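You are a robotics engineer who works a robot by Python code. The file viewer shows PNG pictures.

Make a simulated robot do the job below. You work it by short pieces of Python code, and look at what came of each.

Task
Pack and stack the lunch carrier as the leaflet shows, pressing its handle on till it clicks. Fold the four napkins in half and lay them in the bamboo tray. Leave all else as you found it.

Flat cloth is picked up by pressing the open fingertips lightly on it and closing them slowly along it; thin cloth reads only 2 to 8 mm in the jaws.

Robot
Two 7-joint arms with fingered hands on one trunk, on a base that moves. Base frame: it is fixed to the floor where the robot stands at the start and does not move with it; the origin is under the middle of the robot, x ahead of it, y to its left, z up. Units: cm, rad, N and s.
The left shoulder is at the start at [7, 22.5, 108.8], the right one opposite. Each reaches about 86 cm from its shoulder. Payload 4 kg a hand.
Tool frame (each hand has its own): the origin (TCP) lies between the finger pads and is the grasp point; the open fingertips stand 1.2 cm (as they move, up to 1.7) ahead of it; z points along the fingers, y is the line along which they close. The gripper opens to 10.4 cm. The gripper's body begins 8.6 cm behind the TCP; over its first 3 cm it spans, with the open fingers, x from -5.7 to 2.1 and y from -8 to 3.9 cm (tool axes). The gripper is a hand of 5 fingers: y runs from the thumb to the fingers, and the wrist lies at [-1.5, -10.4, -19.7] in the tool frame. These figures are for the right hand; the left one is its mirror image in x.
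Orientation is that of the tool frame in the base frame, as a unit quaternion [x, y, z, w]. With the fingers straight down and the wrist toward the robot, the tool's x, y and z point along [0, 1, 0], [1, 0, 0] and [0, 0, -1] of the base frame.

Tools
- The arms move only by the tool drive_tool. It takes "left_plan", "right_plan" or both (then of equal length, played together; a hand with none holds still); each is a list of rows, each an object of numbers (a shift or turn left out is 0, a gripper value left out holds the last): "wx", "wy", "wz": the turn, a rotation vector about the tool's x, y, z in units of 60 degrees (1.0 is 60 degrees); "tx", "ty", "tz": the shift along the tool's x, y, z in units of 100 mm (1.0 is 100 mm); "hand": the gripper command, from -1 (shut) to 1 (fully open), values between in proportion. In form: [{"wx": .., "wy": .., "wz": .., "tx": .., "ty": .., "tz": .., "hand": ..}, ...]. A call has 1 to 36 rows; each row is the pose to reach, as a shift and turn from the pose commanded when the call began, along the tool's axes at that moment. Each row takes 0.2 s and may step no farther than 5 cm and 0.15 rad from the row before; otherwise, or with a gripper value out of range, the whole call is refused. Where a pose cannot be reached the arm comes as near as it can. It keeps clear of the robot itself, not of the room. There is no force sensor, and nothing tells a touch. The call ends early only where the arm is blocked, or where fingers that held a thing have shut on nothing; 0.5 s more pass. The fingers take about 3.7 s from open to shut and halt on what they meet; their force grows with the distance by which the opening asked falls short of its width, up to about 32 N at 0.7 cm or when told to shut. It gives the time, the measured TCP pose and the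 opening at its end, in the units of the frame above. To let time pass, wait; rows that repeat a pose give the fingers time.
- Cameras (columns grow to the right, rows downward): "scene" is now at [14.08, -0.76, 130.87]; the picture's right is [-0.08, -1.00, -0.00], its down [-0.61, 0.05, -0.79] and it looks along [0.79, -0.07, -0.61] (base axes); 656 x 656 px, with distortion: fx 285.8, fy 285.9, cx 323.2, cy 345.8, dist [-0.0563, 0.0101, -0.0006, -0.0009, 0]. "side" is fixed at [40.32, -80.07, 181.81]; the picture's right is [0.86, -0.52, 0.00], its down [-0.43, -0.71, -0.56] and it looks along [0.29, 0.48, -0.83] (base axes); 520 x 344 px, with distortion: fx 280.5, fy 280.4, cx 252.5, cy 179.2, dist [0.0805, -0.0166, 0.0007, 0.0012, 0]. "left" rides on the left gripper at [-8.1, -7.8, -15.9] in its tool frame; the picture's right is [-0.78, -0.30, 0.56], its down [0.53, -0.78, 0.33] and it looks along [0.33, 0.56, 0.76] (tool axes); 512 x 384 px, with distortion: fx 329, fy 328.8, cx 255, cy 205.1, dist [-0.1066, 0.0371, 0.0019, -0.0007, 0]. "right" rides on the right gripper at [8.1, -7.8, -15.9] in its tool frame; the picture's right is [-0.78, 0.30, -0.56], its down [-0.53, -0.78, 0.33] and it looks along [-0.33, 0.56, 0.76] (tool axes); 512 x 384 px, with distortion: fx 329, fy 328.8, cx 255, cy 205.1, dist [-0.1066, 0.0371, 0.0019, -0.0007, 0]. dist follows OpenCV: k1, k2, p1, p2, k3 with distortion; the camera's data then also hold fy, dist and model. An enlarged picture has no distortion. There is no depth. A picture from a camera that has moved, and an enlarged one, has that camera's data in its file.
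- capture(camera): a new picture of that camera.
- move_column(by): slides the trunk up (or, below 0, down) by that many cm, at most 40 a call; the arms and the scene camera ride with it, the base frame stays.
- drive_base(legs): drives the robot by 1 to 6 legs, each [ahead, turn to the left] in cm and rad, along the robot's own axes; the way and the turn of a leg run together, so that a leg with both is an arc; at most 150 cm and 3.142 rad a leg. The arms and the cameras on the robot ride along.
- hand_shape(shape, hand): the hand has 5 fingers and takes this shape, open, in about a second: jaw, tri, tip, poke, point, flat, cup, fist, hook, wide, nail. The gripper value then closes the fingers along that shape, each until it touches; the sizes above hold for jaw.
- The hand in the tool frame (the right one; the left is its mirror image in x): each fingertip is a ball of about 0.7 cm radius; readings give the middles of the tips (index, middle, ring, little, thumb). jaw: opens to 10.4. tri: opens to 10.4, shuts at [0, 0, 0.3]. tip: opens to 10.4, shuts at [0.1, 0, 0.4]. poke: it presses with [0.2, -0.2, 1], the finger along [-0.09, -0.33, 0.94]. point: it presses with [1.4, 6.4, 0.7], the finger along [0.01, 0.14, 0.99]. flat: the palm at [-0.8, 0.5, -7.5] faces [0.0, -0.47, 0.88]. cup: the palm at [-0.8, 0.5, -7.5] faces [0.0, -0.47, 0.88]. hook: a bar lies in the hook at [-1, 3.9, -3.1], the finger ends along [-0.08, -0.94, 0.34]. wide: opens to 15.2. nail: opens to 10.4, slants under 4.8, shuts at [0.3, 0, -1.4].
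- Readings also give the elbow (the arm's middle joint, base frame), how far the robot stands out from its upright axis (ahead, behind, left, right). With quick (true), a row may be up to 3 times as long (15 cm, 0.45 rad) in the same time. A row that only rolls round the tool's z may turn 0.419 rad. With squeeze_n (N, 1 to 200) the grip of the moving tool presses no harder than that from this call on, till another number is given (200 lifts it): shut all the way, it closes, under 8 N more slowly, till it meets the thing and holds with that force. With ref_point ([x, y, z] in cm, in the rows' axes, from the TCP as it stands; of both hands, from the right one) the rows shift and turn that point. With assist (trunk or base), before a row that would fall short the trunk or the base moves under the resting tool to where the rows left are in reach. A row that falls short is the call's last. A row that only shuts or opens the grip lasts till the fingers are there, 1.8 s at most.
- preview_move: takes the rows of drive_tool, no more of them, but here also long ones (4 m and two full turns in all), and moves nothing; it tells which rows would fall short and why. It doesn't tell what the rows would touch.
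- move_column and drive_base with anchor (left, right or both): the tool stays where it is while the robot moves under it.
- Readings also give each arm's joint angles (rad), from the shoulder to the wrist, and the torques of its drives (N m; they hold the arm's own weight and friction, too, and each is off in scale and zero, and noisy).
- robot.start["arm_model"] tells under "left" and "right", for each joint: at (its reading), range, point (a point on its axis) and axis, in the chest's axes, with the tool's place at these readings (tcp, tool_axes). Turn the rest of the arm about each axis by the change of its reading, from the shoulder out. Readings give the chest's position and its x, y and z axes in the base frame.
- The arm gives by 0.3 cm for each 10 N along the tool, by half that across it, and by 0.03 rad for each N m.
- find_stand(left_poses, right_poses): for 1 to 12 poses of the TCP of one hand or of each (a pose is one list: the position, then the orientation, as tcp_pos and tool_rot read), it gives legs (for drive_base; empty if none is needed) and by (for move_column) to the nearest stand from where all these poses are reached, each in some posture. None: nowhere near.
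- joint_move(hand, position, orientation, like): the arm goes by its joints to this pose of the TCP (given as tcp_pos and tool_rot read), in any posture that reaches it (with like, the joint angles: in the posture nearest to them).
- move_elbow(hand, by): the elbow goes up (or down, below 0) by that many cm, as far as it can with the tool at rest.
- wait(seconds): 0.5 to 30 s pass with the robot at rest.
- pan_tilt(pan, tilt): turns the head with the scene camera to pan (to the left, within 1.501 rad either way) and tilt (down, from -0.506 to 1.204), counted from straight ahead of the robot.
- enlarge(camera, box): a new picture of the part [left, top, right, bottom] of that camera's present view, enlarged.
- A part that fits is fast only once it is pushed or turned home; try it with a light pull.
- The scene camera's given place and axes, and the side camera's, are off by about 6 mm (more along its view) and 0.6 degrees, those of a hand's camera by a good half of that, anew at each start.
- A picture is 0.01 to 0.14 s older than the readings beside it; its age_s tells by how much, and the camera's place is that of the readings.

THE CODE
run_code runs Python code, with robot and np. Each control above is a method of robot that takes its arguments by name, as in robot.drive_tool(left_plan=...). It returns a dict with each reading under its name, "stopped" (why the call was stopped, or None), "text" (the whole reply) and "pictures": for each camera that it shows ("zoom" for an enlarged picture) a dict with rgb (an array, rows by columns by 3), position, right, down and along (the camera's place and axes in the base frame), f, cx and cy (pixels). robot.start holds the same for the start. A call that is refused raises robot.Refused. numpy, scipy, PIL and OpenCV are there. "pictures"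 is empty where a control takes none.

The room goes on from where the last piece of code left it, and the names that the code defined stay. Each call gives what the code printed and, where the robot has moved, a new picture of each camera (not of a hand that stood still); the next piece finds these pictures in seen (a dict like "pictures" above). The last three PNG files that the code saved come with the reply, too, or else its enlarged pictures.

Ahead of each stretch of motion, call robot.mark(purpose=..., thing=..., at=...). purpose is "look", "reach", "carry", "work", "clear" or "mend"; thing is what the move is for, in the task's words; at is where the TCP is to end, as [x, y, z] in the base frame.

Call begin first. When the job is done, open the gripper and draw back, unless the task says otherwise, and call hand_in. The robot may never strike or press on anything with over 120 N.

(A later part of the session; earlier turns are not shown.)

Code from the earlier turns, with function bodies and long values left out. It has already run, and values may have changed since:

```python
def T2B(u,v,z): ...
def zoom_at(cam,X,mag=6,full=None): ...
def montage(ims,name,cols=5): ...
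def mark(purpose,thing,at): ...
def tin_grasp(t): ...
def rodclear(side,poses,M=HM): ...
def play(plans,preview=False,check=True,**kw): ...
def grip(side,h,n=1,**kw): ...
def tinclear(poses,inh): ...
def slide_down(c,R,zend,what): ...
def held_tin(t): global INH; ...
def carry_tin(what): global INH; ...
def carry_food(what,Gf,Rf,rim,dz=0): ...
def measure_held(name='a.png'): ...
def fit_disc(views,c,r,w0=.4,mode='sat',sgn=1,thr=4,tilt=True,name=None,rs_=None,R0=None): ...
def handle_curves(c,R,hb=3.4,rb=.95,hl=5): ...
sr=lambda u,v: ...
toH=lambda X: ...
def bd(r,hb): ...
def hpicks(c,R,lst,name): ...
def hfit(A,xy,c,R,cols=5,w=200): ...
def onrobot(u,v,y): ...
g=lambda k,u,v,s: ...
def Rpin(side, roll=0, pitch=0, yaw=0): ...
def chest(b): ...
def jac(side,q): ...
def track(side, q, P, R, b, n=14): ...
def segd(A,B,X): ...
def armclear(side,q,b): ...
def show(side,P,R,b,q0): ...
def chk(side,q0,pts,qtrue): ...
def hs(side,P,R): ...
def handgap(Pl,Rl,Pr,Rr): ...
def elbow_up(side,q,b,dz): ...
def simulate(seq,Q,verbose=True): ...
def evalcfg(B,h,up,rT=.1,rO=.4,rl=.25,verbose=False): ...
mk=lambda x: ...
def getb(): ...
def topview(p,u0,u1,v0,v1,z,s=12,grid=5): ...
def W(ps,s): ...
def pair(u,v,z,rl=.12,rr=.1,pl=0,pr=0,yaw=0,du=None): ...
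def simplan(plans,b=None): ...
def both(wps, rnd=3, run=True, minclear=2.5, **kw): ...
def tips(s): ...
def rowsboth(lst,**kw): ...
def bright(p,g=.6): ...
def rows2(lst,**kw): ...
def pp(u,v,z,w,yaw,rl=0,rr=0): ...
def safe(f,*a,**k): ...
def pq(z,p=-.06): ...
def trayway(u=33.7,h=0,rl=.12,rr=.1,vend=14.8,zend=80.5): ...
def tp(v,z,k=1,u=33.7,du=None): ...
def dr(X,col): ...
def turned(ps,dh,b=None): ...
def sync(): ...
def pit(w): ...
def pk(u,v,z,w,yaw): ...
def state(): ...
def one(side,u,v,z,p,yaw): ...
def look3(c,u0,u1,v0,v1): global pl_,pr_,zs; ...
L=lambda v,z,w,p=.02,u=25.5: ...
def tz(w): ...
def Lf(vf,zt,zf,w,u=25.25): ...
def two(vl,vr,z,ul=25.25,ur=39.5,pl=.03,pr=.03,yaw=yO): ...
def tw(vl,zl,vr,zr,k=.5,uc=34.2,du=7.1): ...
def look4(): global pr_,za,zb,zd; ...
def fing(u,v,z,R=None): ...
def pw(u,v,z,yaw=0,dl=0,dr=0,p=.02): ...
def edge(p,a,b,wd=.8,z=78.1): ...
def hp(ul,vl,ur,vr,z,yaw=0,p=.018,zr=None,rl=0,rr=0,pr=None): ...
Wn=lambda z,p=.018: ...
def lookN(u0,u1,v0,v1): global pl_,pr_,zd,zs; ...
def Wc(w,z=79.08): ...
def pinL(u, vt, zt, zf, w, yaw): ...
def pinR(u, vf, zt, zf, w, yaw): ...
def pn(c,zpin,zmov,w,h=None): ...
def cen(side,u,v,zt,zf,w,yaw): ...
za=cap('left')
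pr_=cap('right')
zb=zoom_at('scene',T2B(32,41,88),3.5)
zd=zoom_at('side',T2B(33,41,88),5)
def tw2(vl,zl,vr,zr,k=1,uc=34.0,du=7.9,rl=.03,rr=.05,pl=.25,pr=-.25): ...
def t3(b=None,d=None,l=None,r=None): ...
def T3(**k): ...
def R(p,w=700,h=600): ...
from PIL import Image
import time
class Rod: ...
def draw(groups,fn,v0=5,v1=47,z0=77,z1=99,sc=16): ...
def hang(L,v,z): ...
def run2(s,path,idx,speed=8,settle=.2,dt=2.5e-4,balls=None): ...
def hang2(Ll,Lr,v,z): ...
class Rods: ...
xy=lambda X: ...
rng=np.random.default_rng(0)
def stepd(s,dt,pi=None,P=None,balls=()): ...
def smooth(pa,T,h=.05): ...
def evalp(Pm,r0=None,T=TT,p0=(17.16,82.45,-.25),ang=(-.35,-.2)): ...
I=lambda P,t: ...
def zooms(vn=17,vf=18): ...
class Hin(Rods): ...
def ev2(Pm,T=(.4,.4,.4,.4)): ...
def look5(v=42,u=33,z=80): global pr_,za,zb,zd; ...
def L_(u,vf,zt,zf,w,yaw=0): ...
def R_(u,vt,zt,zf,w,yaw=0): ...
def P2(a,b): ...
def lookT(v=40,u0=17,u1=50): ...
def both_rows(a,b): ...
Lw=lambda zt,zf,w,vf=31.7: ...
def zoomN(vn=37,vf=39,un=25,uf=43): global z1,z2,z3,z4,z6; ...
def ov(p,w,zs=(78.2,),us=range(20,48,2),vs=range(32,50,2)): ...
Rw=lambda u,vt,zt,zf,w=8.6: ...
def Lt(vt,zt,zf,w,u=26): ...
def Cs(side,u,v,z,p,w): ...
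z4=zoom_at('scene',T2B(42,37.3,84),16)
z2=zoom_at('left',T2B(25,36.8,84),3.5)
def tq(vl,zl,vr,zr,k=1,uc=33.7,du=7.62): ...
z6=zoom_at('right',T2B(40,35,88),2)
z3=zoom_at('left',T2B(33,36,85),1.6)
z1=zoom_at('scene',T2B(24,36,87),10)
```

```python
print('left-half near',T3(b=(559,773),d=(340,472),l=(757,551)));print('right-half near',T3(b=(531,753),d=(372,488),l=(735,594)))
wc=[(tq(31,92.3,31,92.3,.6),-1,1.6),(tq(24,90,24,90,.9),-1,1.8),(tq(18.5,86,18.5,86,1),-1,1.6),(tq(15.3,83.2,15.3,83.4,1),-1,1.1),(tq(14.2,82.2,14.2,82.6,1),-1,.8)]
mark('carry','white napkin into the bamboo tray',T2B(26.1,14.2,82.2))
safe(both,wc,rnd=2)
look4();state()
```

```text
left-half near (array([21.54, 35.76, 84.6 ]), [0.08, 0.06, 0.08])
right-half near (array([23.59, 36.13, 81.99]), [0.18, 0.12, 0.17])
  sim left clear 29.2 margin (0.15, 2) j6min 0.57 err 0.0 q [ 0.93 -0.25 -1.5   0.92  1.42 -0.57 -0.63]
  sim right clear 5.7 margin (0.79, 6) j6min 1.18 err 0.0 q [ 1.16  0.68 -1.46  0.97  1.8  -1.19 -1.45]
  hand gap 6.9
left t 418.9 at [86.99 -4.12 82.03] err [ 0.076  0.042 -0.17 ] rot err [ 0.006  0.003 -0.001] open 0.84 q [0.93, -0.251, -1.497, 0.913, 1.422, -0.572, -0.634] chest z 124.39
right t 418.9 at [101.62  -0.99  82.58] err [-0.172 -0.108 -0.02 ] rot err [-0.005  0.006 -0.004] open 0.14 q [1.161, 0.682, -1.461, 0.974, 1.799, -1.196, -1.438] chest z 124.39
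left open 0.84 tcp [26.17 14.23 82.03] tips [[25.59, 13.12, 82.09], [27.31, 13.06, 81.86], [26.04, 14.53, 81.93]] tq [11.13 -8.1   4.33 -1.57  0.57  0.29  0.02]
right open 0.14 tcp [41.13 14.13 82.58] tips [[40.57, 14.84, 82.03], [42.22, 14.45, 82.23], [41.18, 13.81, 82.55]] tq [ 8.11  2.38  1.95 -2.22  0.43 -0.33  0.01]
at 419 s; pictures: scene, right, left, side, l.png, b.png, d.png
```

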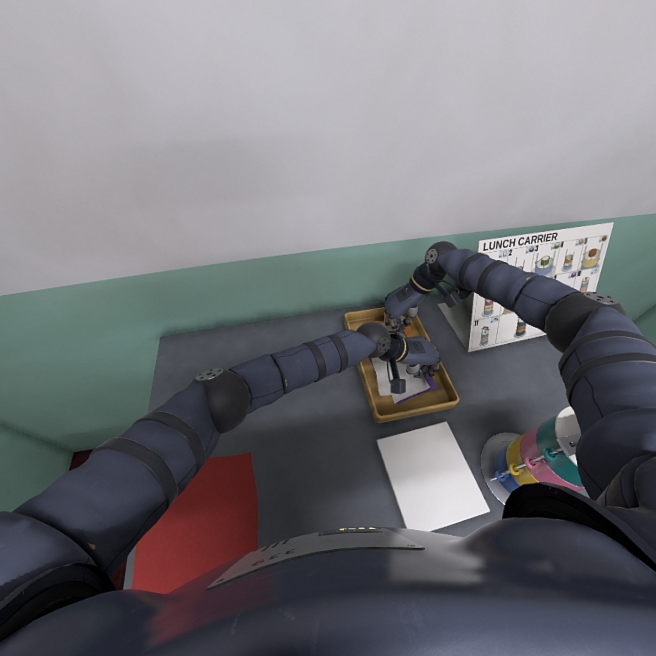

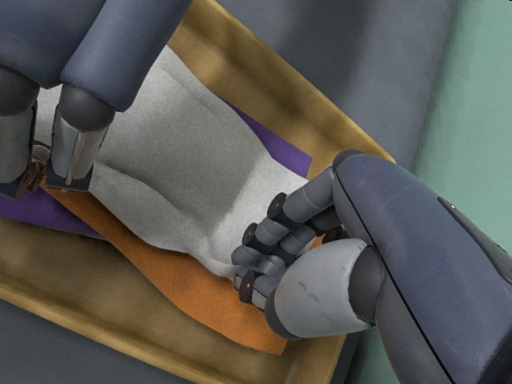

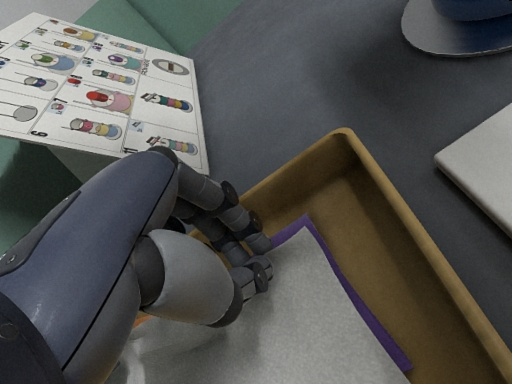

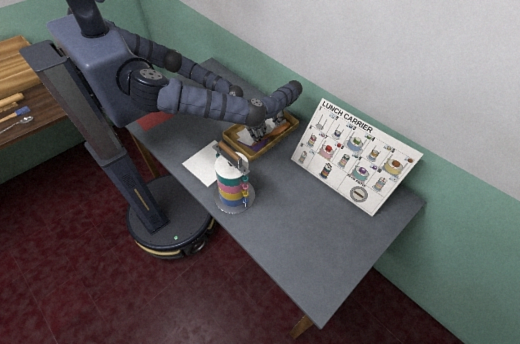

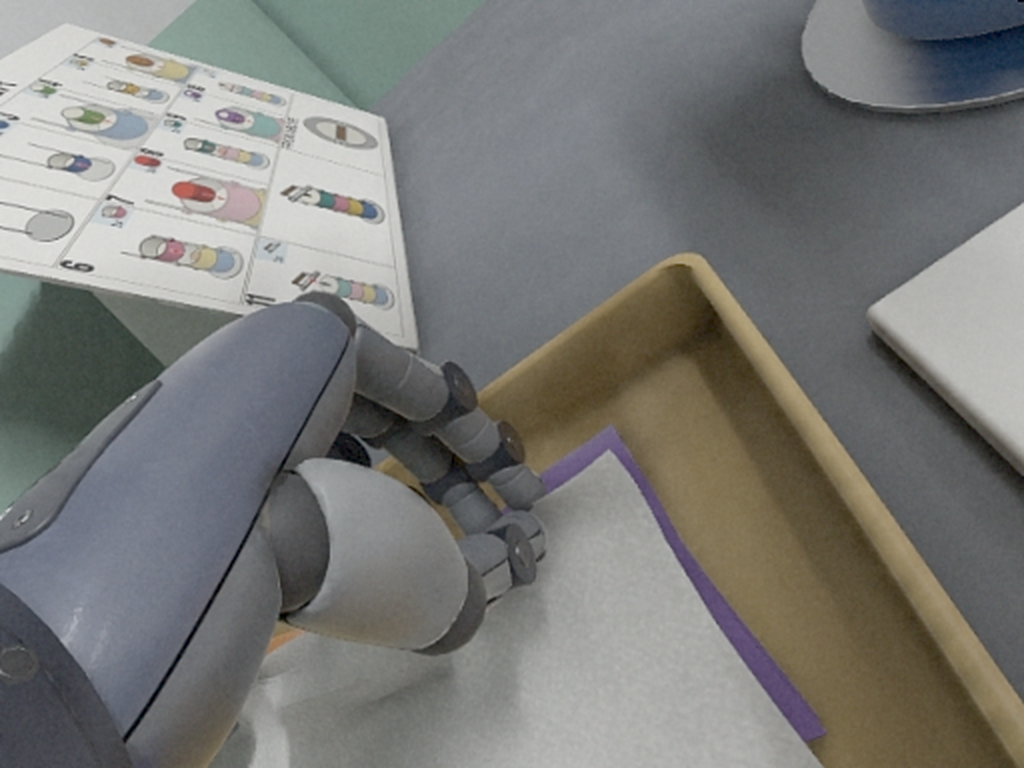

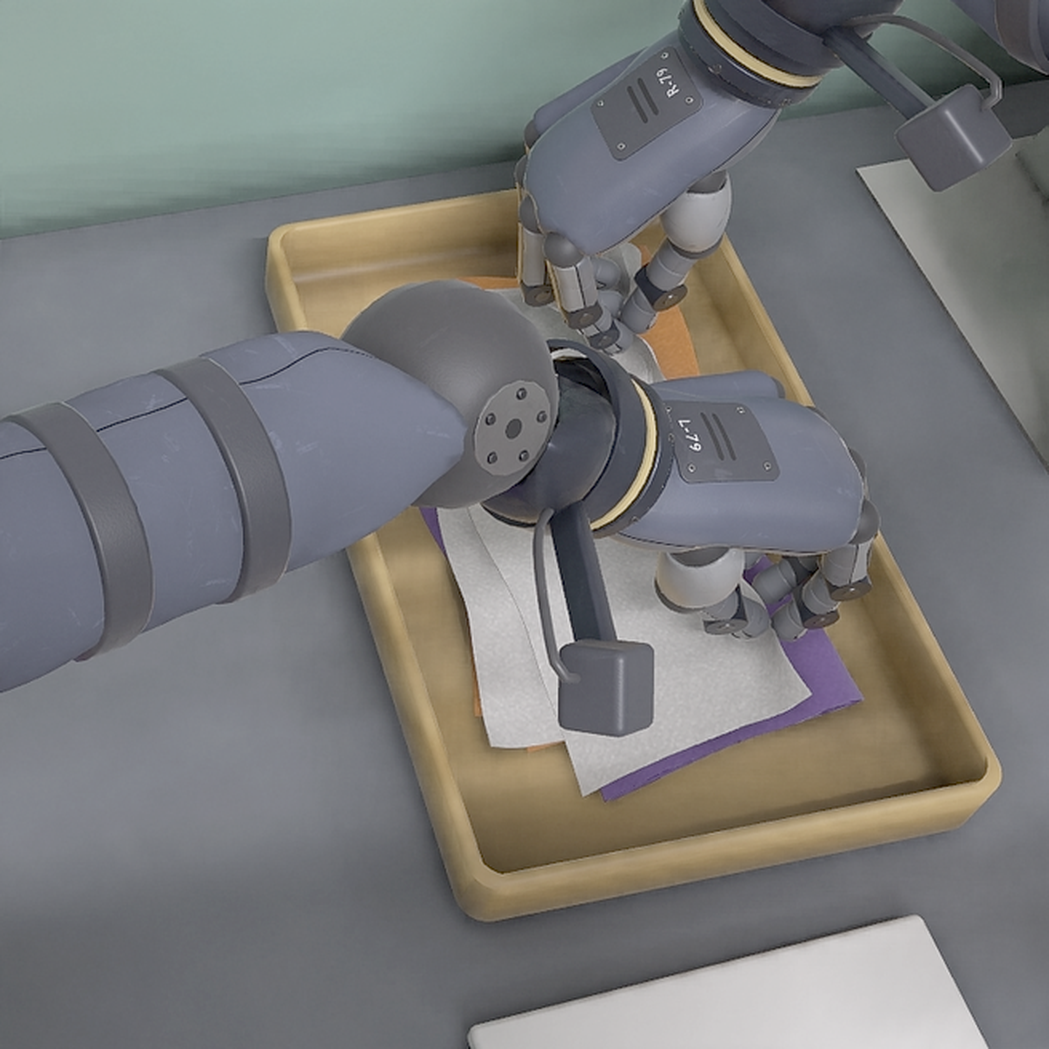

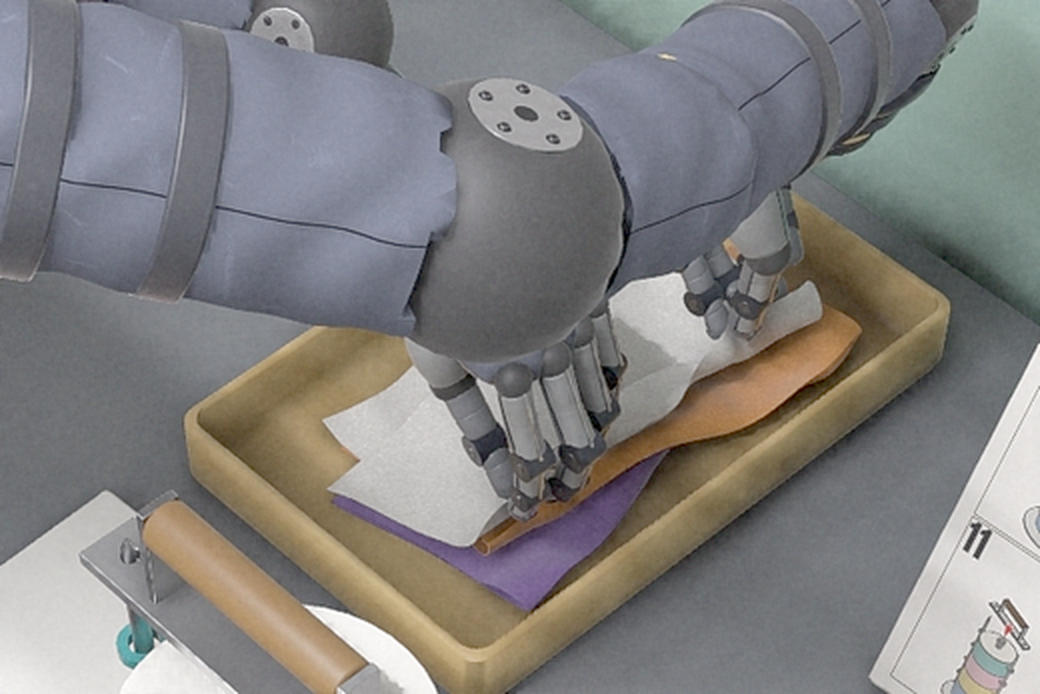

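```python
print('top near',T3(b=(583,796),d=(328,490)));print('bottom near',T3(b=(492,746),d=(321,420)));print('fold near',T3(b=(811,695),d=(474,545),l=(608,450)))
print('fold far',T3(b=(633,245),d=(815,285)))
montage([topview(bright(p),17,50,7,30,79.7,s=16,grid=5)[0] for p in (za,pr_,zb,zd)],'t.png',4)
z6=zoom_at('right',T2B(38,22,80),2);Image.fromarray(R(z6,1000)).save('a.png')
```

```text
top near (array([21.38, 22.35, 78.5 ]), [0.0, 0.0])
bottom near (array([23.76, 25.46, 79.29]), [0.04, 0.04])
fold near (array([22.55, 13.13, 81.45]), [0.11, 0.11, 0.14])
fold far (array([44.92, 12.72, 83.02]), [0.13, 0.13])
at 423 s; pictures: t.png, a.png
```

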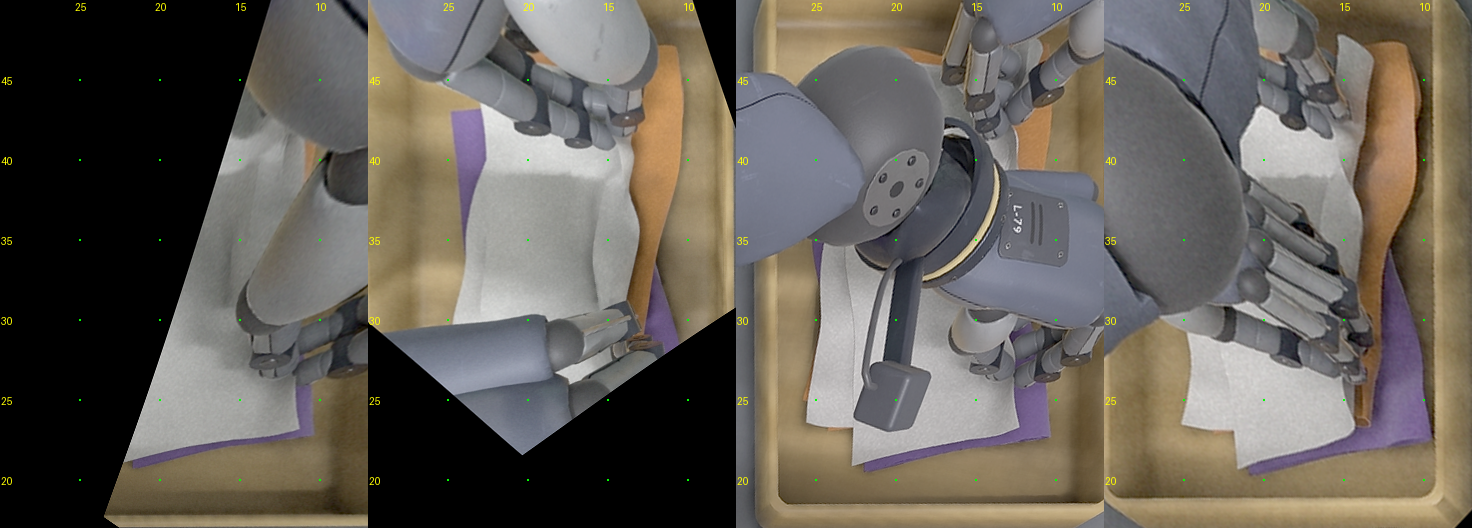

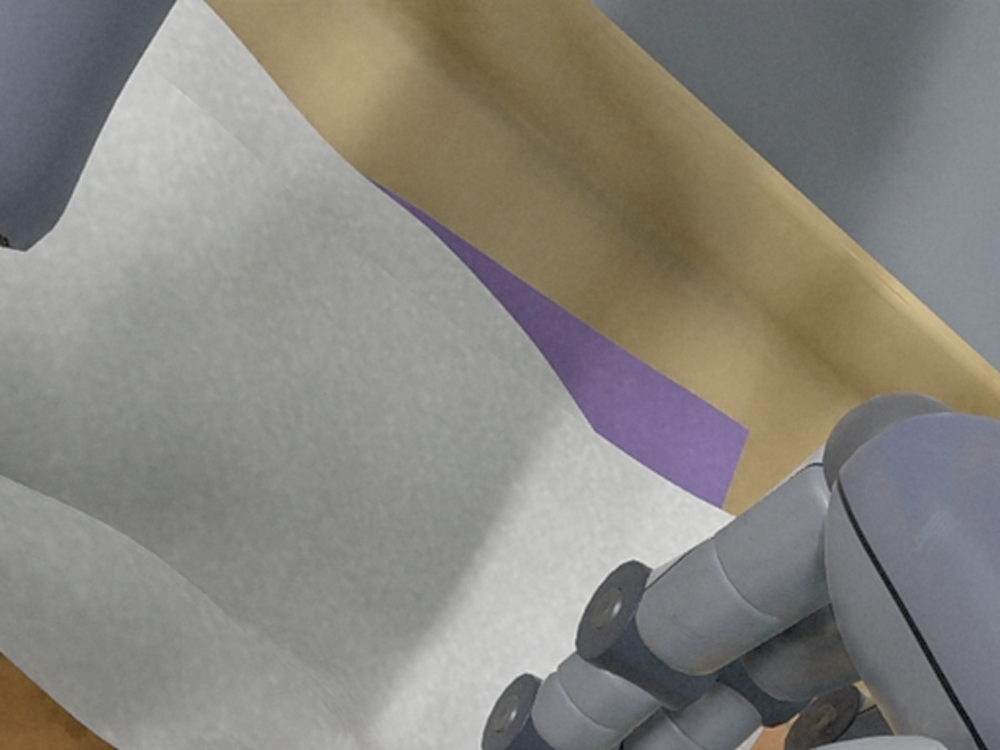

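```python
FT=([8,10,12,16,22,25.5,26.5,28.2,28.3],[78.5,78.6,79.8,80.1,79.4,79.1,78.5,78.5,78])
X0,idx=hang2(10.5,13.5,27,92.5);X0=np.array(X0)@[1,1j]
pre=[(27,92.5,-.2),(24,90,-.25),(18.5,86,-.25),(15.3,83.2,-.25),(14.2,82.1,-.25)];Tp=[.5,.8,.6,.3]
rc=Rods(np.tile(X0,(3,1)),np.array([1.15,1.35,1.35]),np.array([.9,.7,1.0]),FT);rc.dm=np.full((3,1),8.);rc.run(pre,idx,Tp,settle=.3)
rh=Hin(np.tile(X0,(2,1)),1,np.array([.9,.9]),FT).setup([3,3],[1.5,1.9]);rh.h[:,20]=True;rh.run(pre,idx,Tp,settle=.3)
print(rc.X[:,[0,-1]].round(1),rh.X[:,[0,-1]].round(1))
T5=(.8,.6,.4,.5,.5,.5)
def ev3(Pm,T=T5):
    n=len(Pm);K=len(T);pa=np.zeros((n,K+1,3));pa[:,0]=pre[-1];pa[:,1:,:2]=Pm.reshape(n,K,2);pa[:,:,2]=-.25;pa[:,:,1]=np.maximum(pa[:,:,1],81.9);res=[];S=[]
    for r0 in(rc,rh):
        k=len(r0.X);r=r0.copy(n);r.dm=np.full((k*n,1),8.);Y,Ts=smooth(np.repeat(pa,k,0),T);sh=r.run(Y,idx,Ts,settle=.05);Xf=r.free(.4);x=Xf.real
        res.append(np.c_[x[:,0]-x[:,-1],(x[:,0]+x[:,-1])/2-x.min(1),x.max(1)].reshape(n,k,3));S.append([q.reshape(n,k,-1) for q in sh[15::10]+[sh[-1],Xf]])
    res=np.concatenate(res,1);cost=abs(res[...,0])+np.maximum(11-res[...,1],0)+np.maximum(res[...,2]-26.5,0)
    return cost,res,pa,[np.concatenate([s[k] for s in S],1) for k in range(len(S[0]))]
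t0=time.time();m=np.array([(21,87.5),(25.5,89.8),(25.5,88.6),(22.5,86.5),(19,84.3),(16,82.2)]).ravel();sg=np.tile([1.,.7],6)
for it in range(5):
    Pm=m+sg*rng.standard_normal((22,12));Pm[0]=m;cost,res,pa,S=ev3(Pm);sc_=cost.mean(1)+.3*cost.max(1);o=np.argsort(sc_)[:5]
    m=pa[o,1:,:2].reshape(5,-1).mean(0);sg=.5*sg+.6*pa[o,1:,:2].reshape(5,-1).std(0);print(it,sc_[0].round(1),sc_[o].round(1),res[o[0]].T.round(1).tolist(),round(time.time()-t0))
print(pa[o[0],:,:2].round(2),m.reshape(-1,2).round(2))
draw([(f'{i}',[xy(q[o[0],i]) for q in S]) for i in range(5)],'g.png',8,32,77,91,26)
```

```text
[[23.2+79.6j 26.2+78.9j]
 [23.2+79.6j 26.1+79.j ]
 [23.2+79.6j 26.2+78.9j]] [[22.9+79.6j 25.9+79.1j]
 [22.9+79.6j 25.9+79.1j]]
0 3.4 [0.2 0.3 0.5 0.5 1.3] [[-0.0, 0.1, 0.2, 0.1, 0.2], [11.6, 11.5, 11.4, 11.9, 11.9], [26.2, 26.2, 26.3, 26.0, 26.1]] 11
1 2.9 [0.3 0.6 0.7 0.7 0.8] [[-0.3, -0.2, -0.3, -0.1, -0.1], [11.6, 11.5, 11.5, 11.9, 11.9], [26.2, 26.1, 26.2, 25.9, 25.9]] 23
2 0.1 [0.  0.1 0.2 0.2 0.3] [[-0.0, -0.0, -0.0, -0.0, -0.0], [11.6, 11.5, 11.5, 11.9, 11.9], [26.2, 26.1, 26.2, 25.9, 25.9]] 35
3 0.1 [0.1 0.2 0.3 0.4 0.4] [[0.1, 0.1, 0.1, 0.0, 0.0], [11.6, 11.5, 11.5, 11.9, 11.9], [26.2, 26.2, 26.2, 25.9, 26.0]] 48
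4 0.2 [0.1 0.2 0.2 0.2 0.2] [[-0.1, -0.1, -0.1, 0.1, 0.0], [11.6, 11.5, 11.5, 11.9, 11.9], [26.2, 26.1, 26.2, 26.0, 26.0]] 59
[[14.2  82.1 ]
 [21.99 87.51]
 [27.   89.62]
 [25.36 89.72]
 [22.95 85.79]
 [18.45 84.94]
 [17.86 82.25]] [[21.29 87.73]
 [26.19 90.06]
 [24.82 89.18]
 [21.88 85.71]
 [19.21 84.62]
 [17.78 82.88]]
at 423 s; pictures: g.png
```

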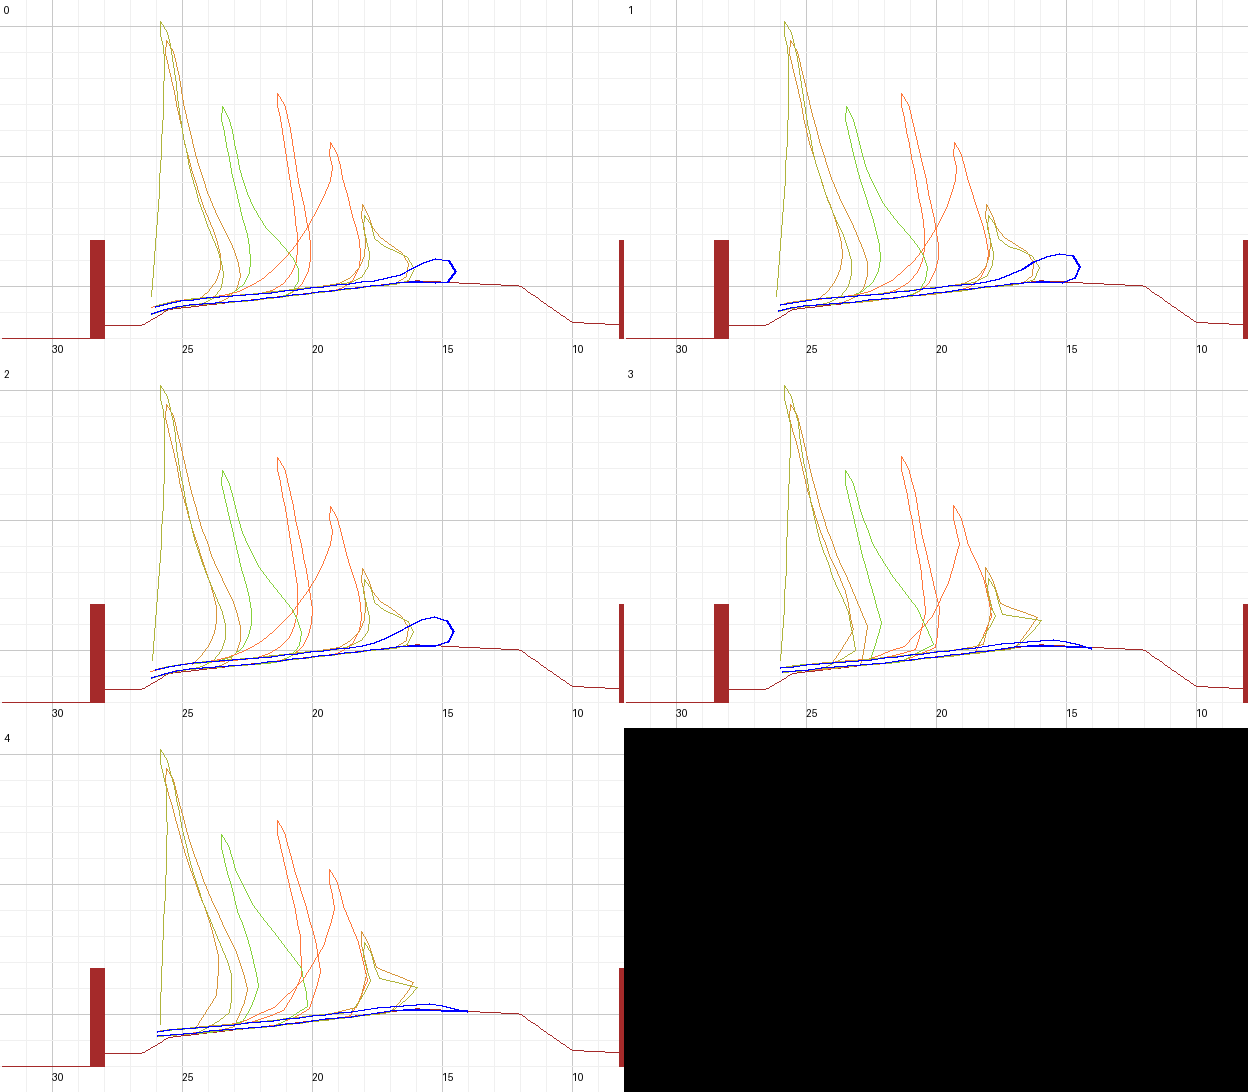

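```python
wd=[(tq(20.7,87.6,18.8,86.6),-1,1.6),(tq(25.5,90.2,22.3,89),-1,1.3),(tq(25.6,90.1,22.4,88.9),-1,.6),(tq(24.2,88.9,21.5,88),-1,.9),(tq(21.3,85.8,18.9,85.4),-1,1.3),(tq(18.6,84.4,16.2,83.8),-1,1.2),(tq(17,82.4,14.4,82.6),-1,1)]
mark('work','even the white napkin\'s edges',T2B(26.2,17,82.4))
safe(both,wd,rnd=1)
look4();state()
montage([topview(bright(p),17,50,7,30,79.7,s=16,grid=5)[0] for p in (za,pr_,zb,zd)],'t.png',4)
```

```text
sim left clear 29.6 margin (0.18, 2) j6min 0.58 err 0.0 q [ 0.93 -0.18 -1.45  0.97  1.55 -0.67 -0.84]
  sim right clear 5.3 margin (0.82, 6) j6min 1.14 err 0.0 q [ 1.15  0.71 -1.46  1.02  1.78 -1.14 -1.31]
  hand gap 6.2
left t 428.1 at [86.42 -1.4  82.29] err [ 0.002  0.005 -0.11 ] rot err [0.003 0.    0.   ] open 0.84 q [0.92, -0.183, -1.44, 0.96, 1.536, -0.675, -0.846] chest z 124.49
right t 428.1 at [101.51  -0.79  82.6 ] err [-0.131 -0.079  0.   ] rot err [ 0.001  0.006 -0.001] open 0.14 q [1.157, 0.705, -1.47, 1.018, 1.794, -1.138, -1.312] chest z 124.49
left open 0.84 tcp [26.19 17.   82.29] tips [[25.5, 15.97, 82.35], [27.2, 15.71, 82.13], [26.1, 17.32, 82.19]] tq [11.33 -6.32  4.05 -1.23  0.75  0.14  0.03]
right open 0.14 tcp [41.06 14.35 82.6 ] tips [[40.59, 15.12, 82.05], [42.18, 14.55, 82.25], [41.07, 14.03, 82.57]] tq [ 8.66  1.85  1.99 -2.25  0.41 -0.32  0.06]
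at 428 s; pictures: scene, right, left, side, b.png, d.png, t.png
```

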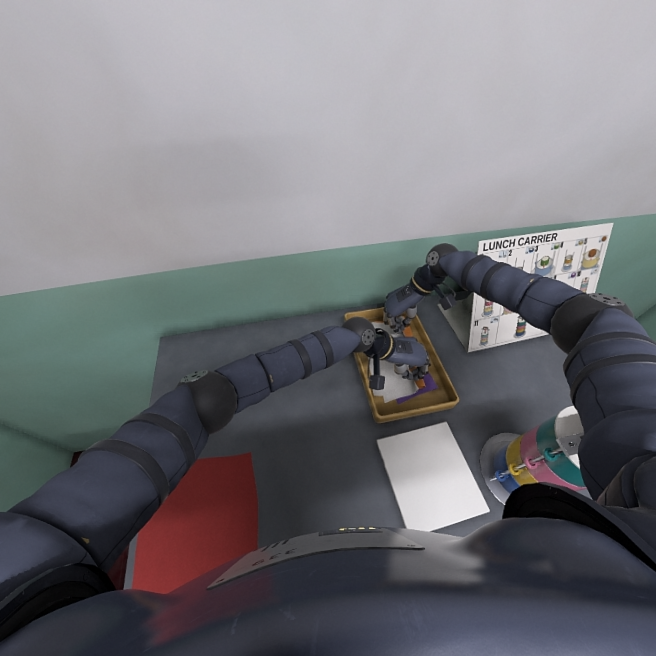

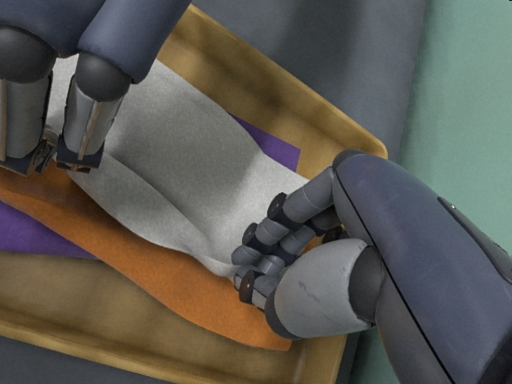

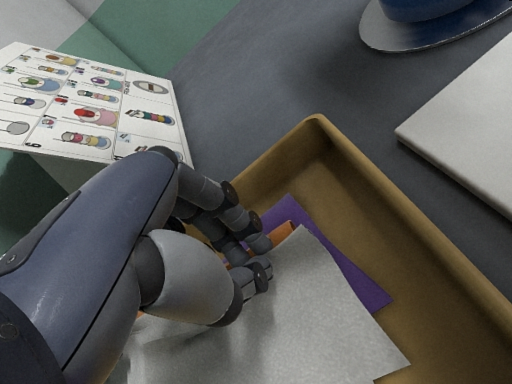

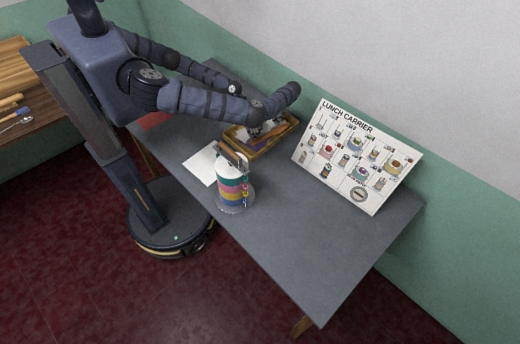

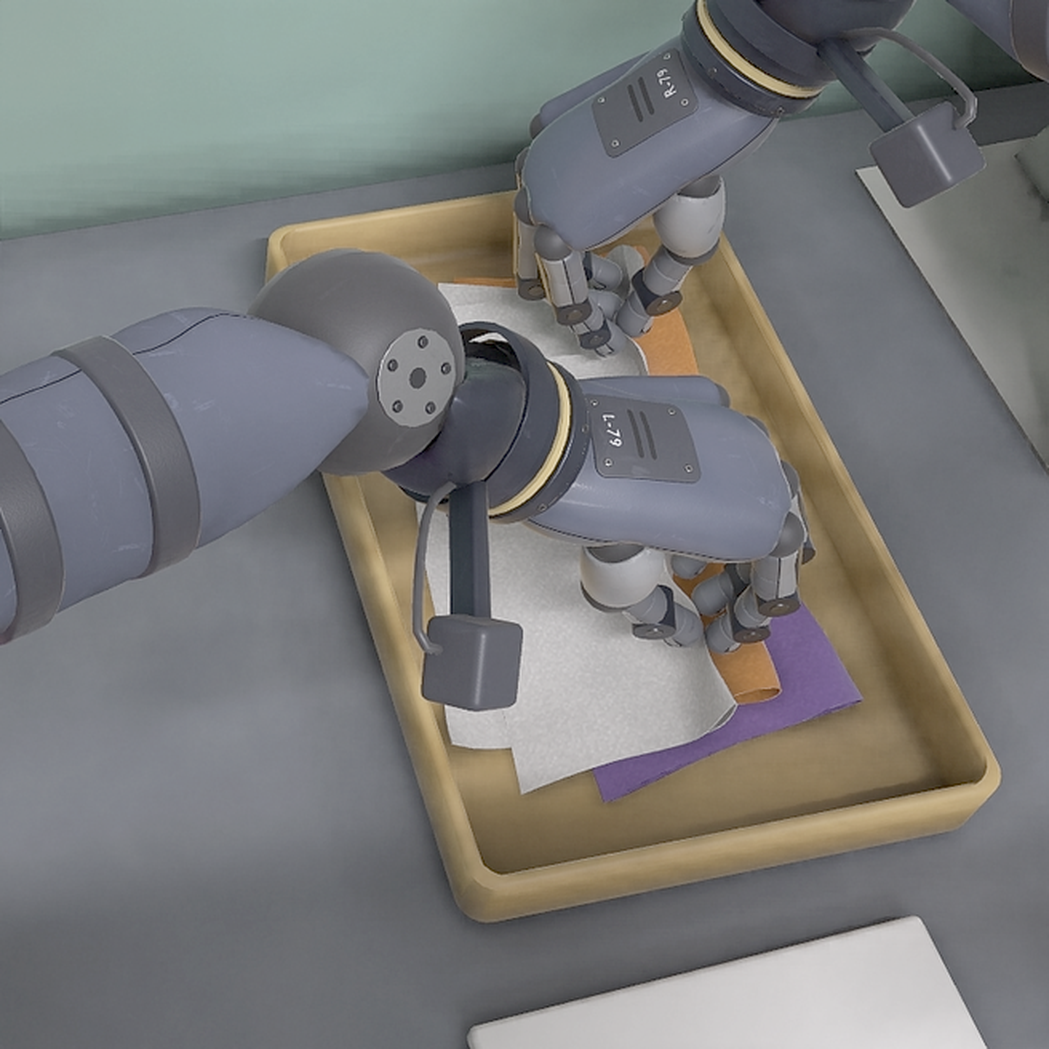

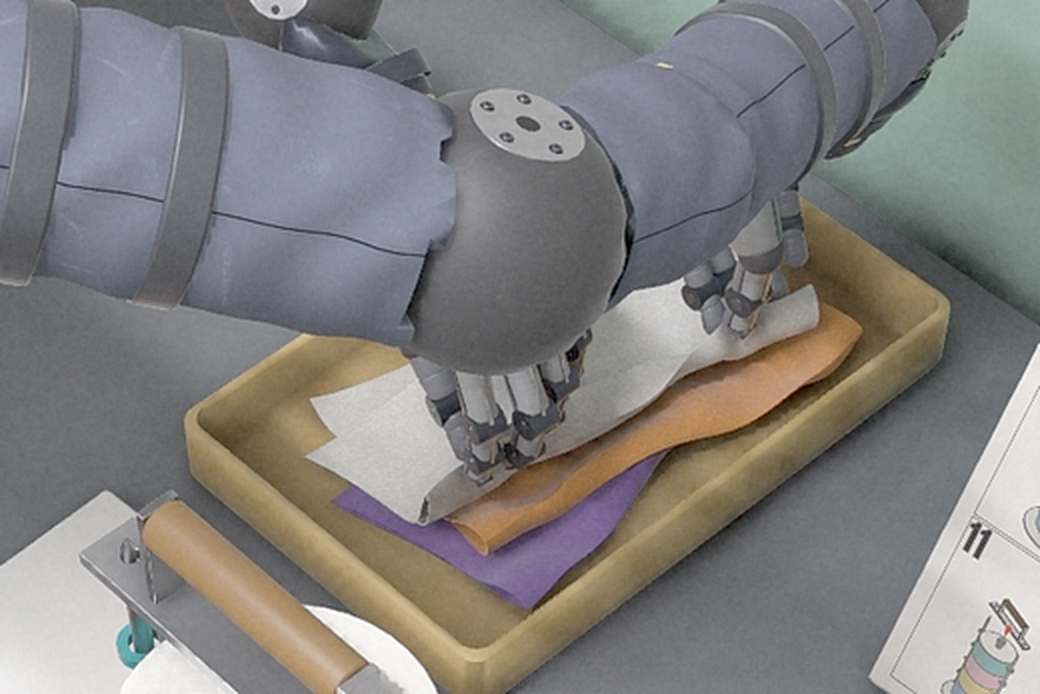

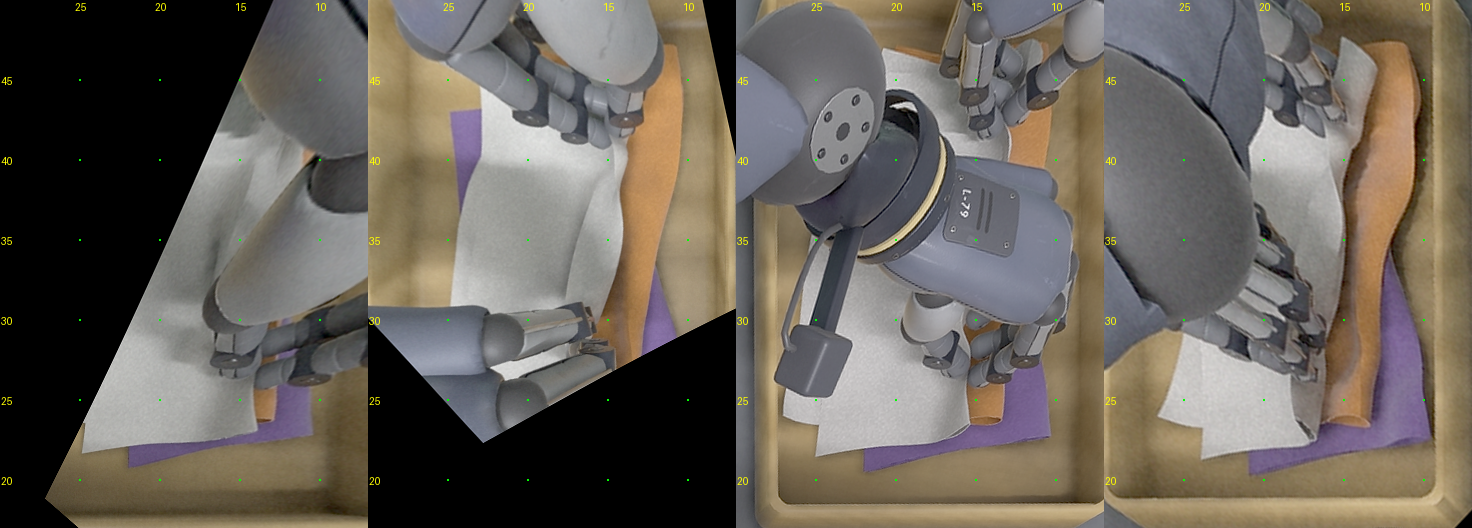

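```python
print('top near',T3(b=(521,795),d=(305,457)));print('bottom near',T3(b=(453,744),d=(309,399)))
wd=[(tq(22.6,87.4,19,86.4),-1,1.6),(tq(27.7,90.1,22.7,88.9),-1,1.3),(tq(27.8,89.9,22.8,88.8),-1,.6),(tq(26.4,88.5,21.9,87.8),-1,.9),(tq(23.4,85.6,19.2,85.3),-1,1.3),(tq(20.7,84.2,16.5,83.8),-1,1.2),(tq(19.2,82.1,14.7,82.6),-1,1)]
mark('work','even the white napkin\'s edges',T2B(26.4,19.2,82.1))
safe(both,wd,rnd=1)
look4();state()
montage([topview(bright(p),17,50,7,30,79.7,s=16,grid=5)[0] for p in (za,pr_,zb,zd)],'t.png',4)
```

```text
top near (array([21.94, 24.72, 78.52]), [0.02, 0.02])
bottom near (array([24.22, 26.92, 79.28]), [0.0, 0.0])
  sim left clear 32.5 margin (0.24, 2) j6min 0.68 err 0.0 q [ 0.92 -0.14 -1.41  0.97  1.62 -0.75 -1.  ]
  sim right clear 5.2 margin (0.88, 6) j6min 1.09 err 0.0 q [ 1.15  0.73 -1.48  1.06  1.77 -1.09 -1.21]
  hand gap 6.5
left t 433.5 at [86.16  0.82 81.99] err [-0.011  0.026 -0.11 ] rot err [ 0.001 -0.002  0.002] open 0.84 q [0.949, -0.134, -1.473, 0.972, 1.686, -0.712, -0.997] chest z 124.45
right t 433.5 at [101.15  -0.53  82.62] err [-0.2   -0.062  0.02 ] rot err [-0.001  0.006 -0.003] open 0.14 q [1.15, 0.731, -1.468, 1.073, 1.765, -1.094, -1.196] chest z 124.45
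left open 0.84 tcp [26.42 19.23 81.99] tips [[25.64, 18.25, 82.05], [27.32, 17.86, 81.83], [26.35, 19.55, 81.89]] tq [11.99 -5.91  4.36 -1.55  0.78  0.02  0.02]
right open 0.14 tcp [40.77 14.68 82.62] tips [[40.36, 15.49, 82.07], [41.9, 14.78, 82.27], [40.75, 14.36, 82.59]] tq [ 8.36  2.47  2.22 -2.18  0.38 -0.3   0.05]
at 434 s; pictures: scene, right, left, side, b.png, d.png, t.png
```

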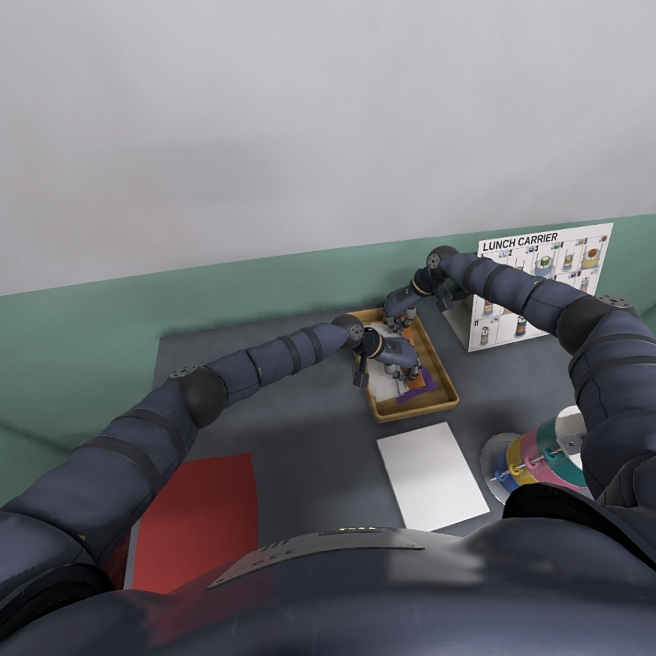

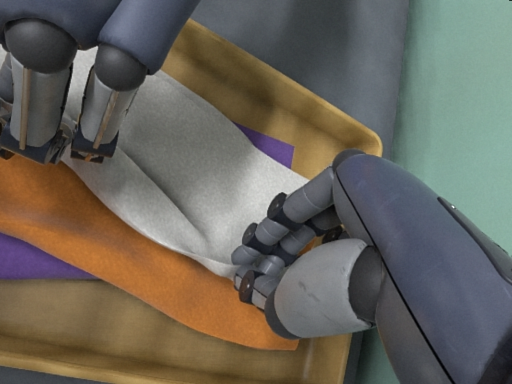

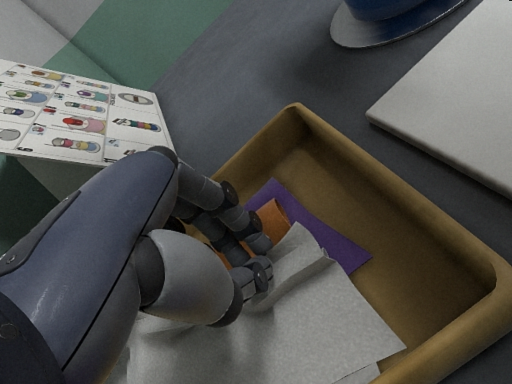

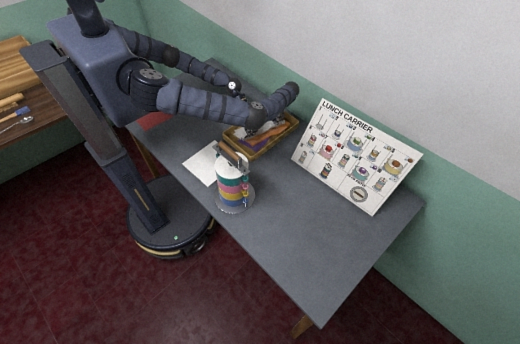

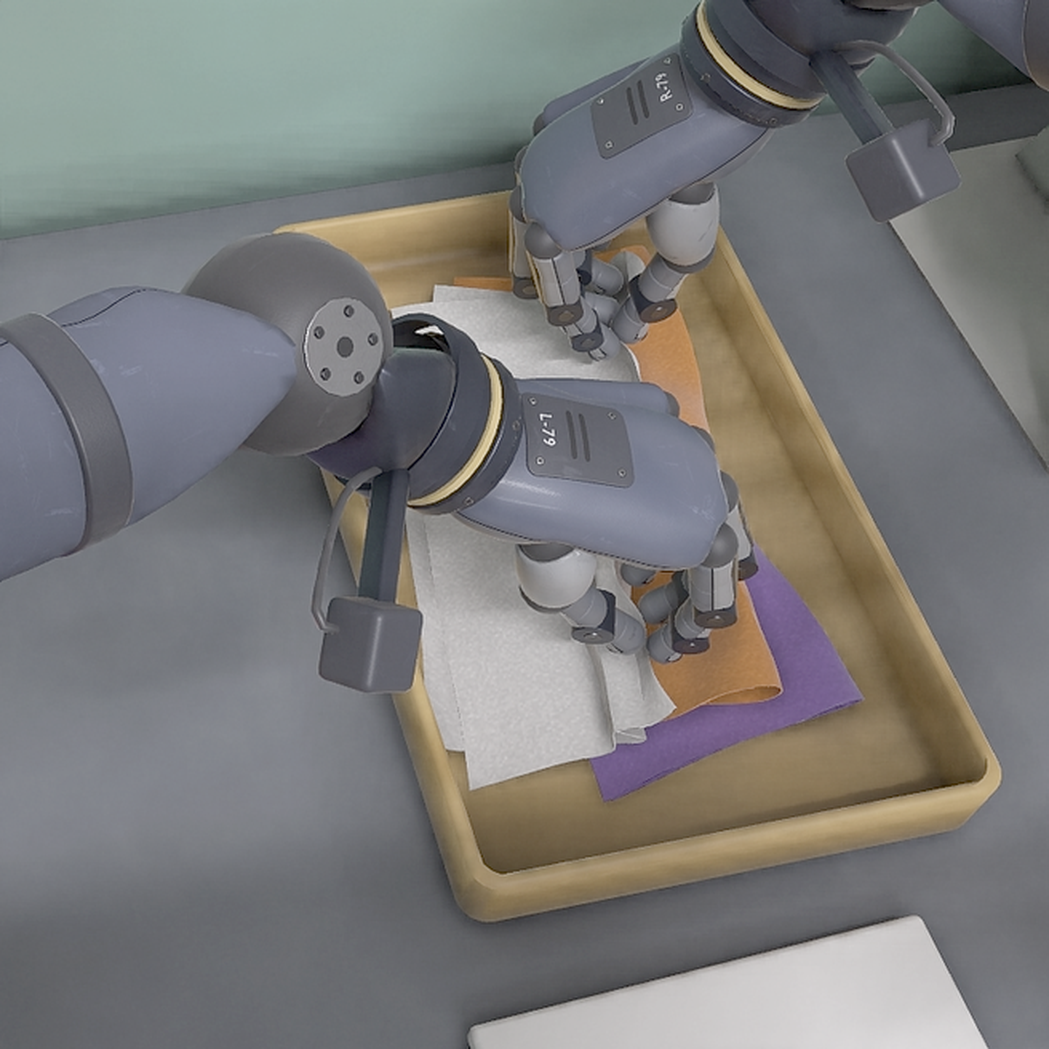

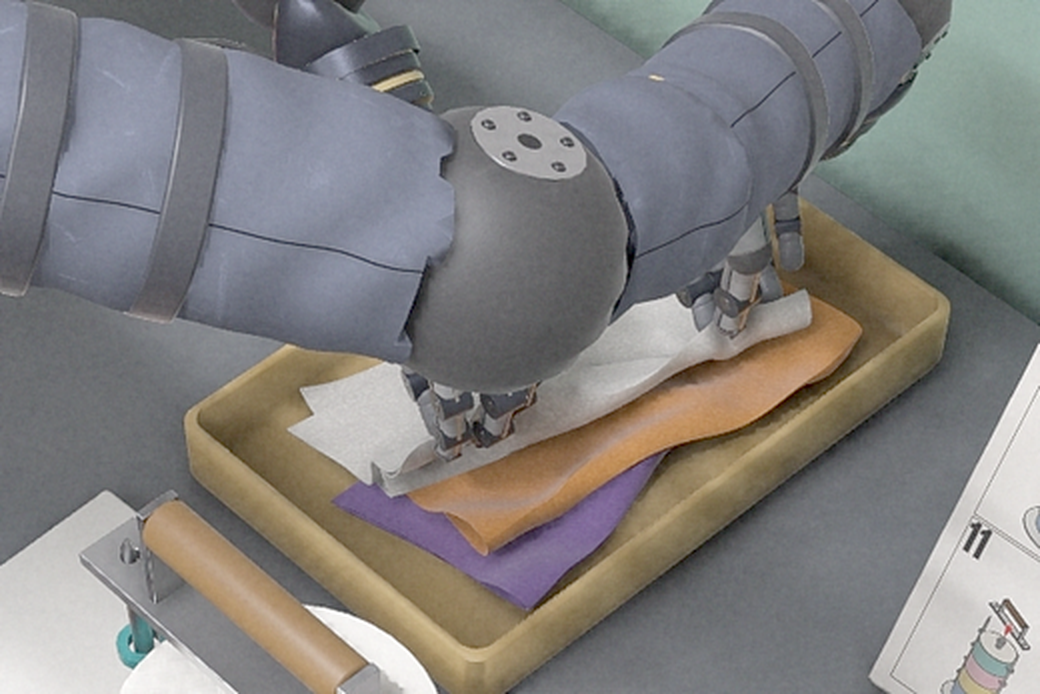

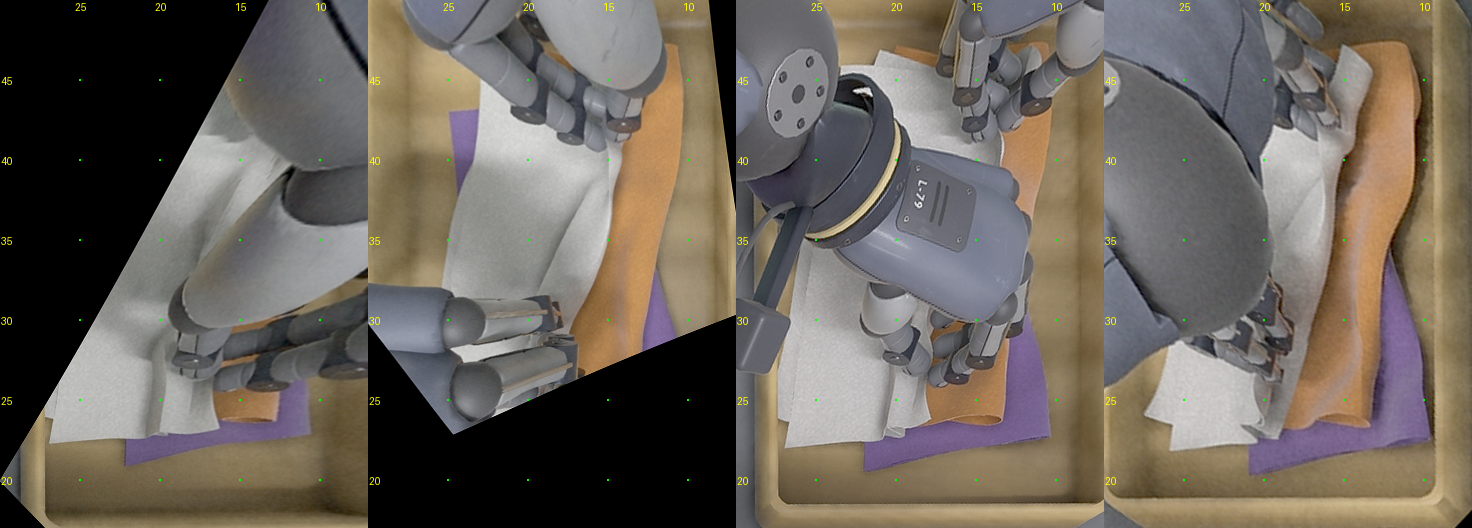

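```python
print('top near',T3(b=(470,790),d=(288,430),l=(812,692)));print('bottom near',T3(d=(301,388),b=(446,749)))
print('far corners',T3(b=(435,286)),T3(b=(390,308)))
zooms(21,19)
```

```text
top near (array([22.45, 26.58, 78.62]), [0.09, 0.03, 0.08])
bottom near (array([23.98, 27.36, 79.75]), [0.13, 0.13])
far corners [array([47.4, 20.8, 79. ]), array([46.6, 21.1, 80. ]), array([45.8, 21.5, 81. ])] [array([46.5, 23.2, 79. ]), array([45.7, 23.6, 80. ]), array([44.9, 23.9, 81. ])]
at 438 s; pictures: a.png, b2.png, c.png
```

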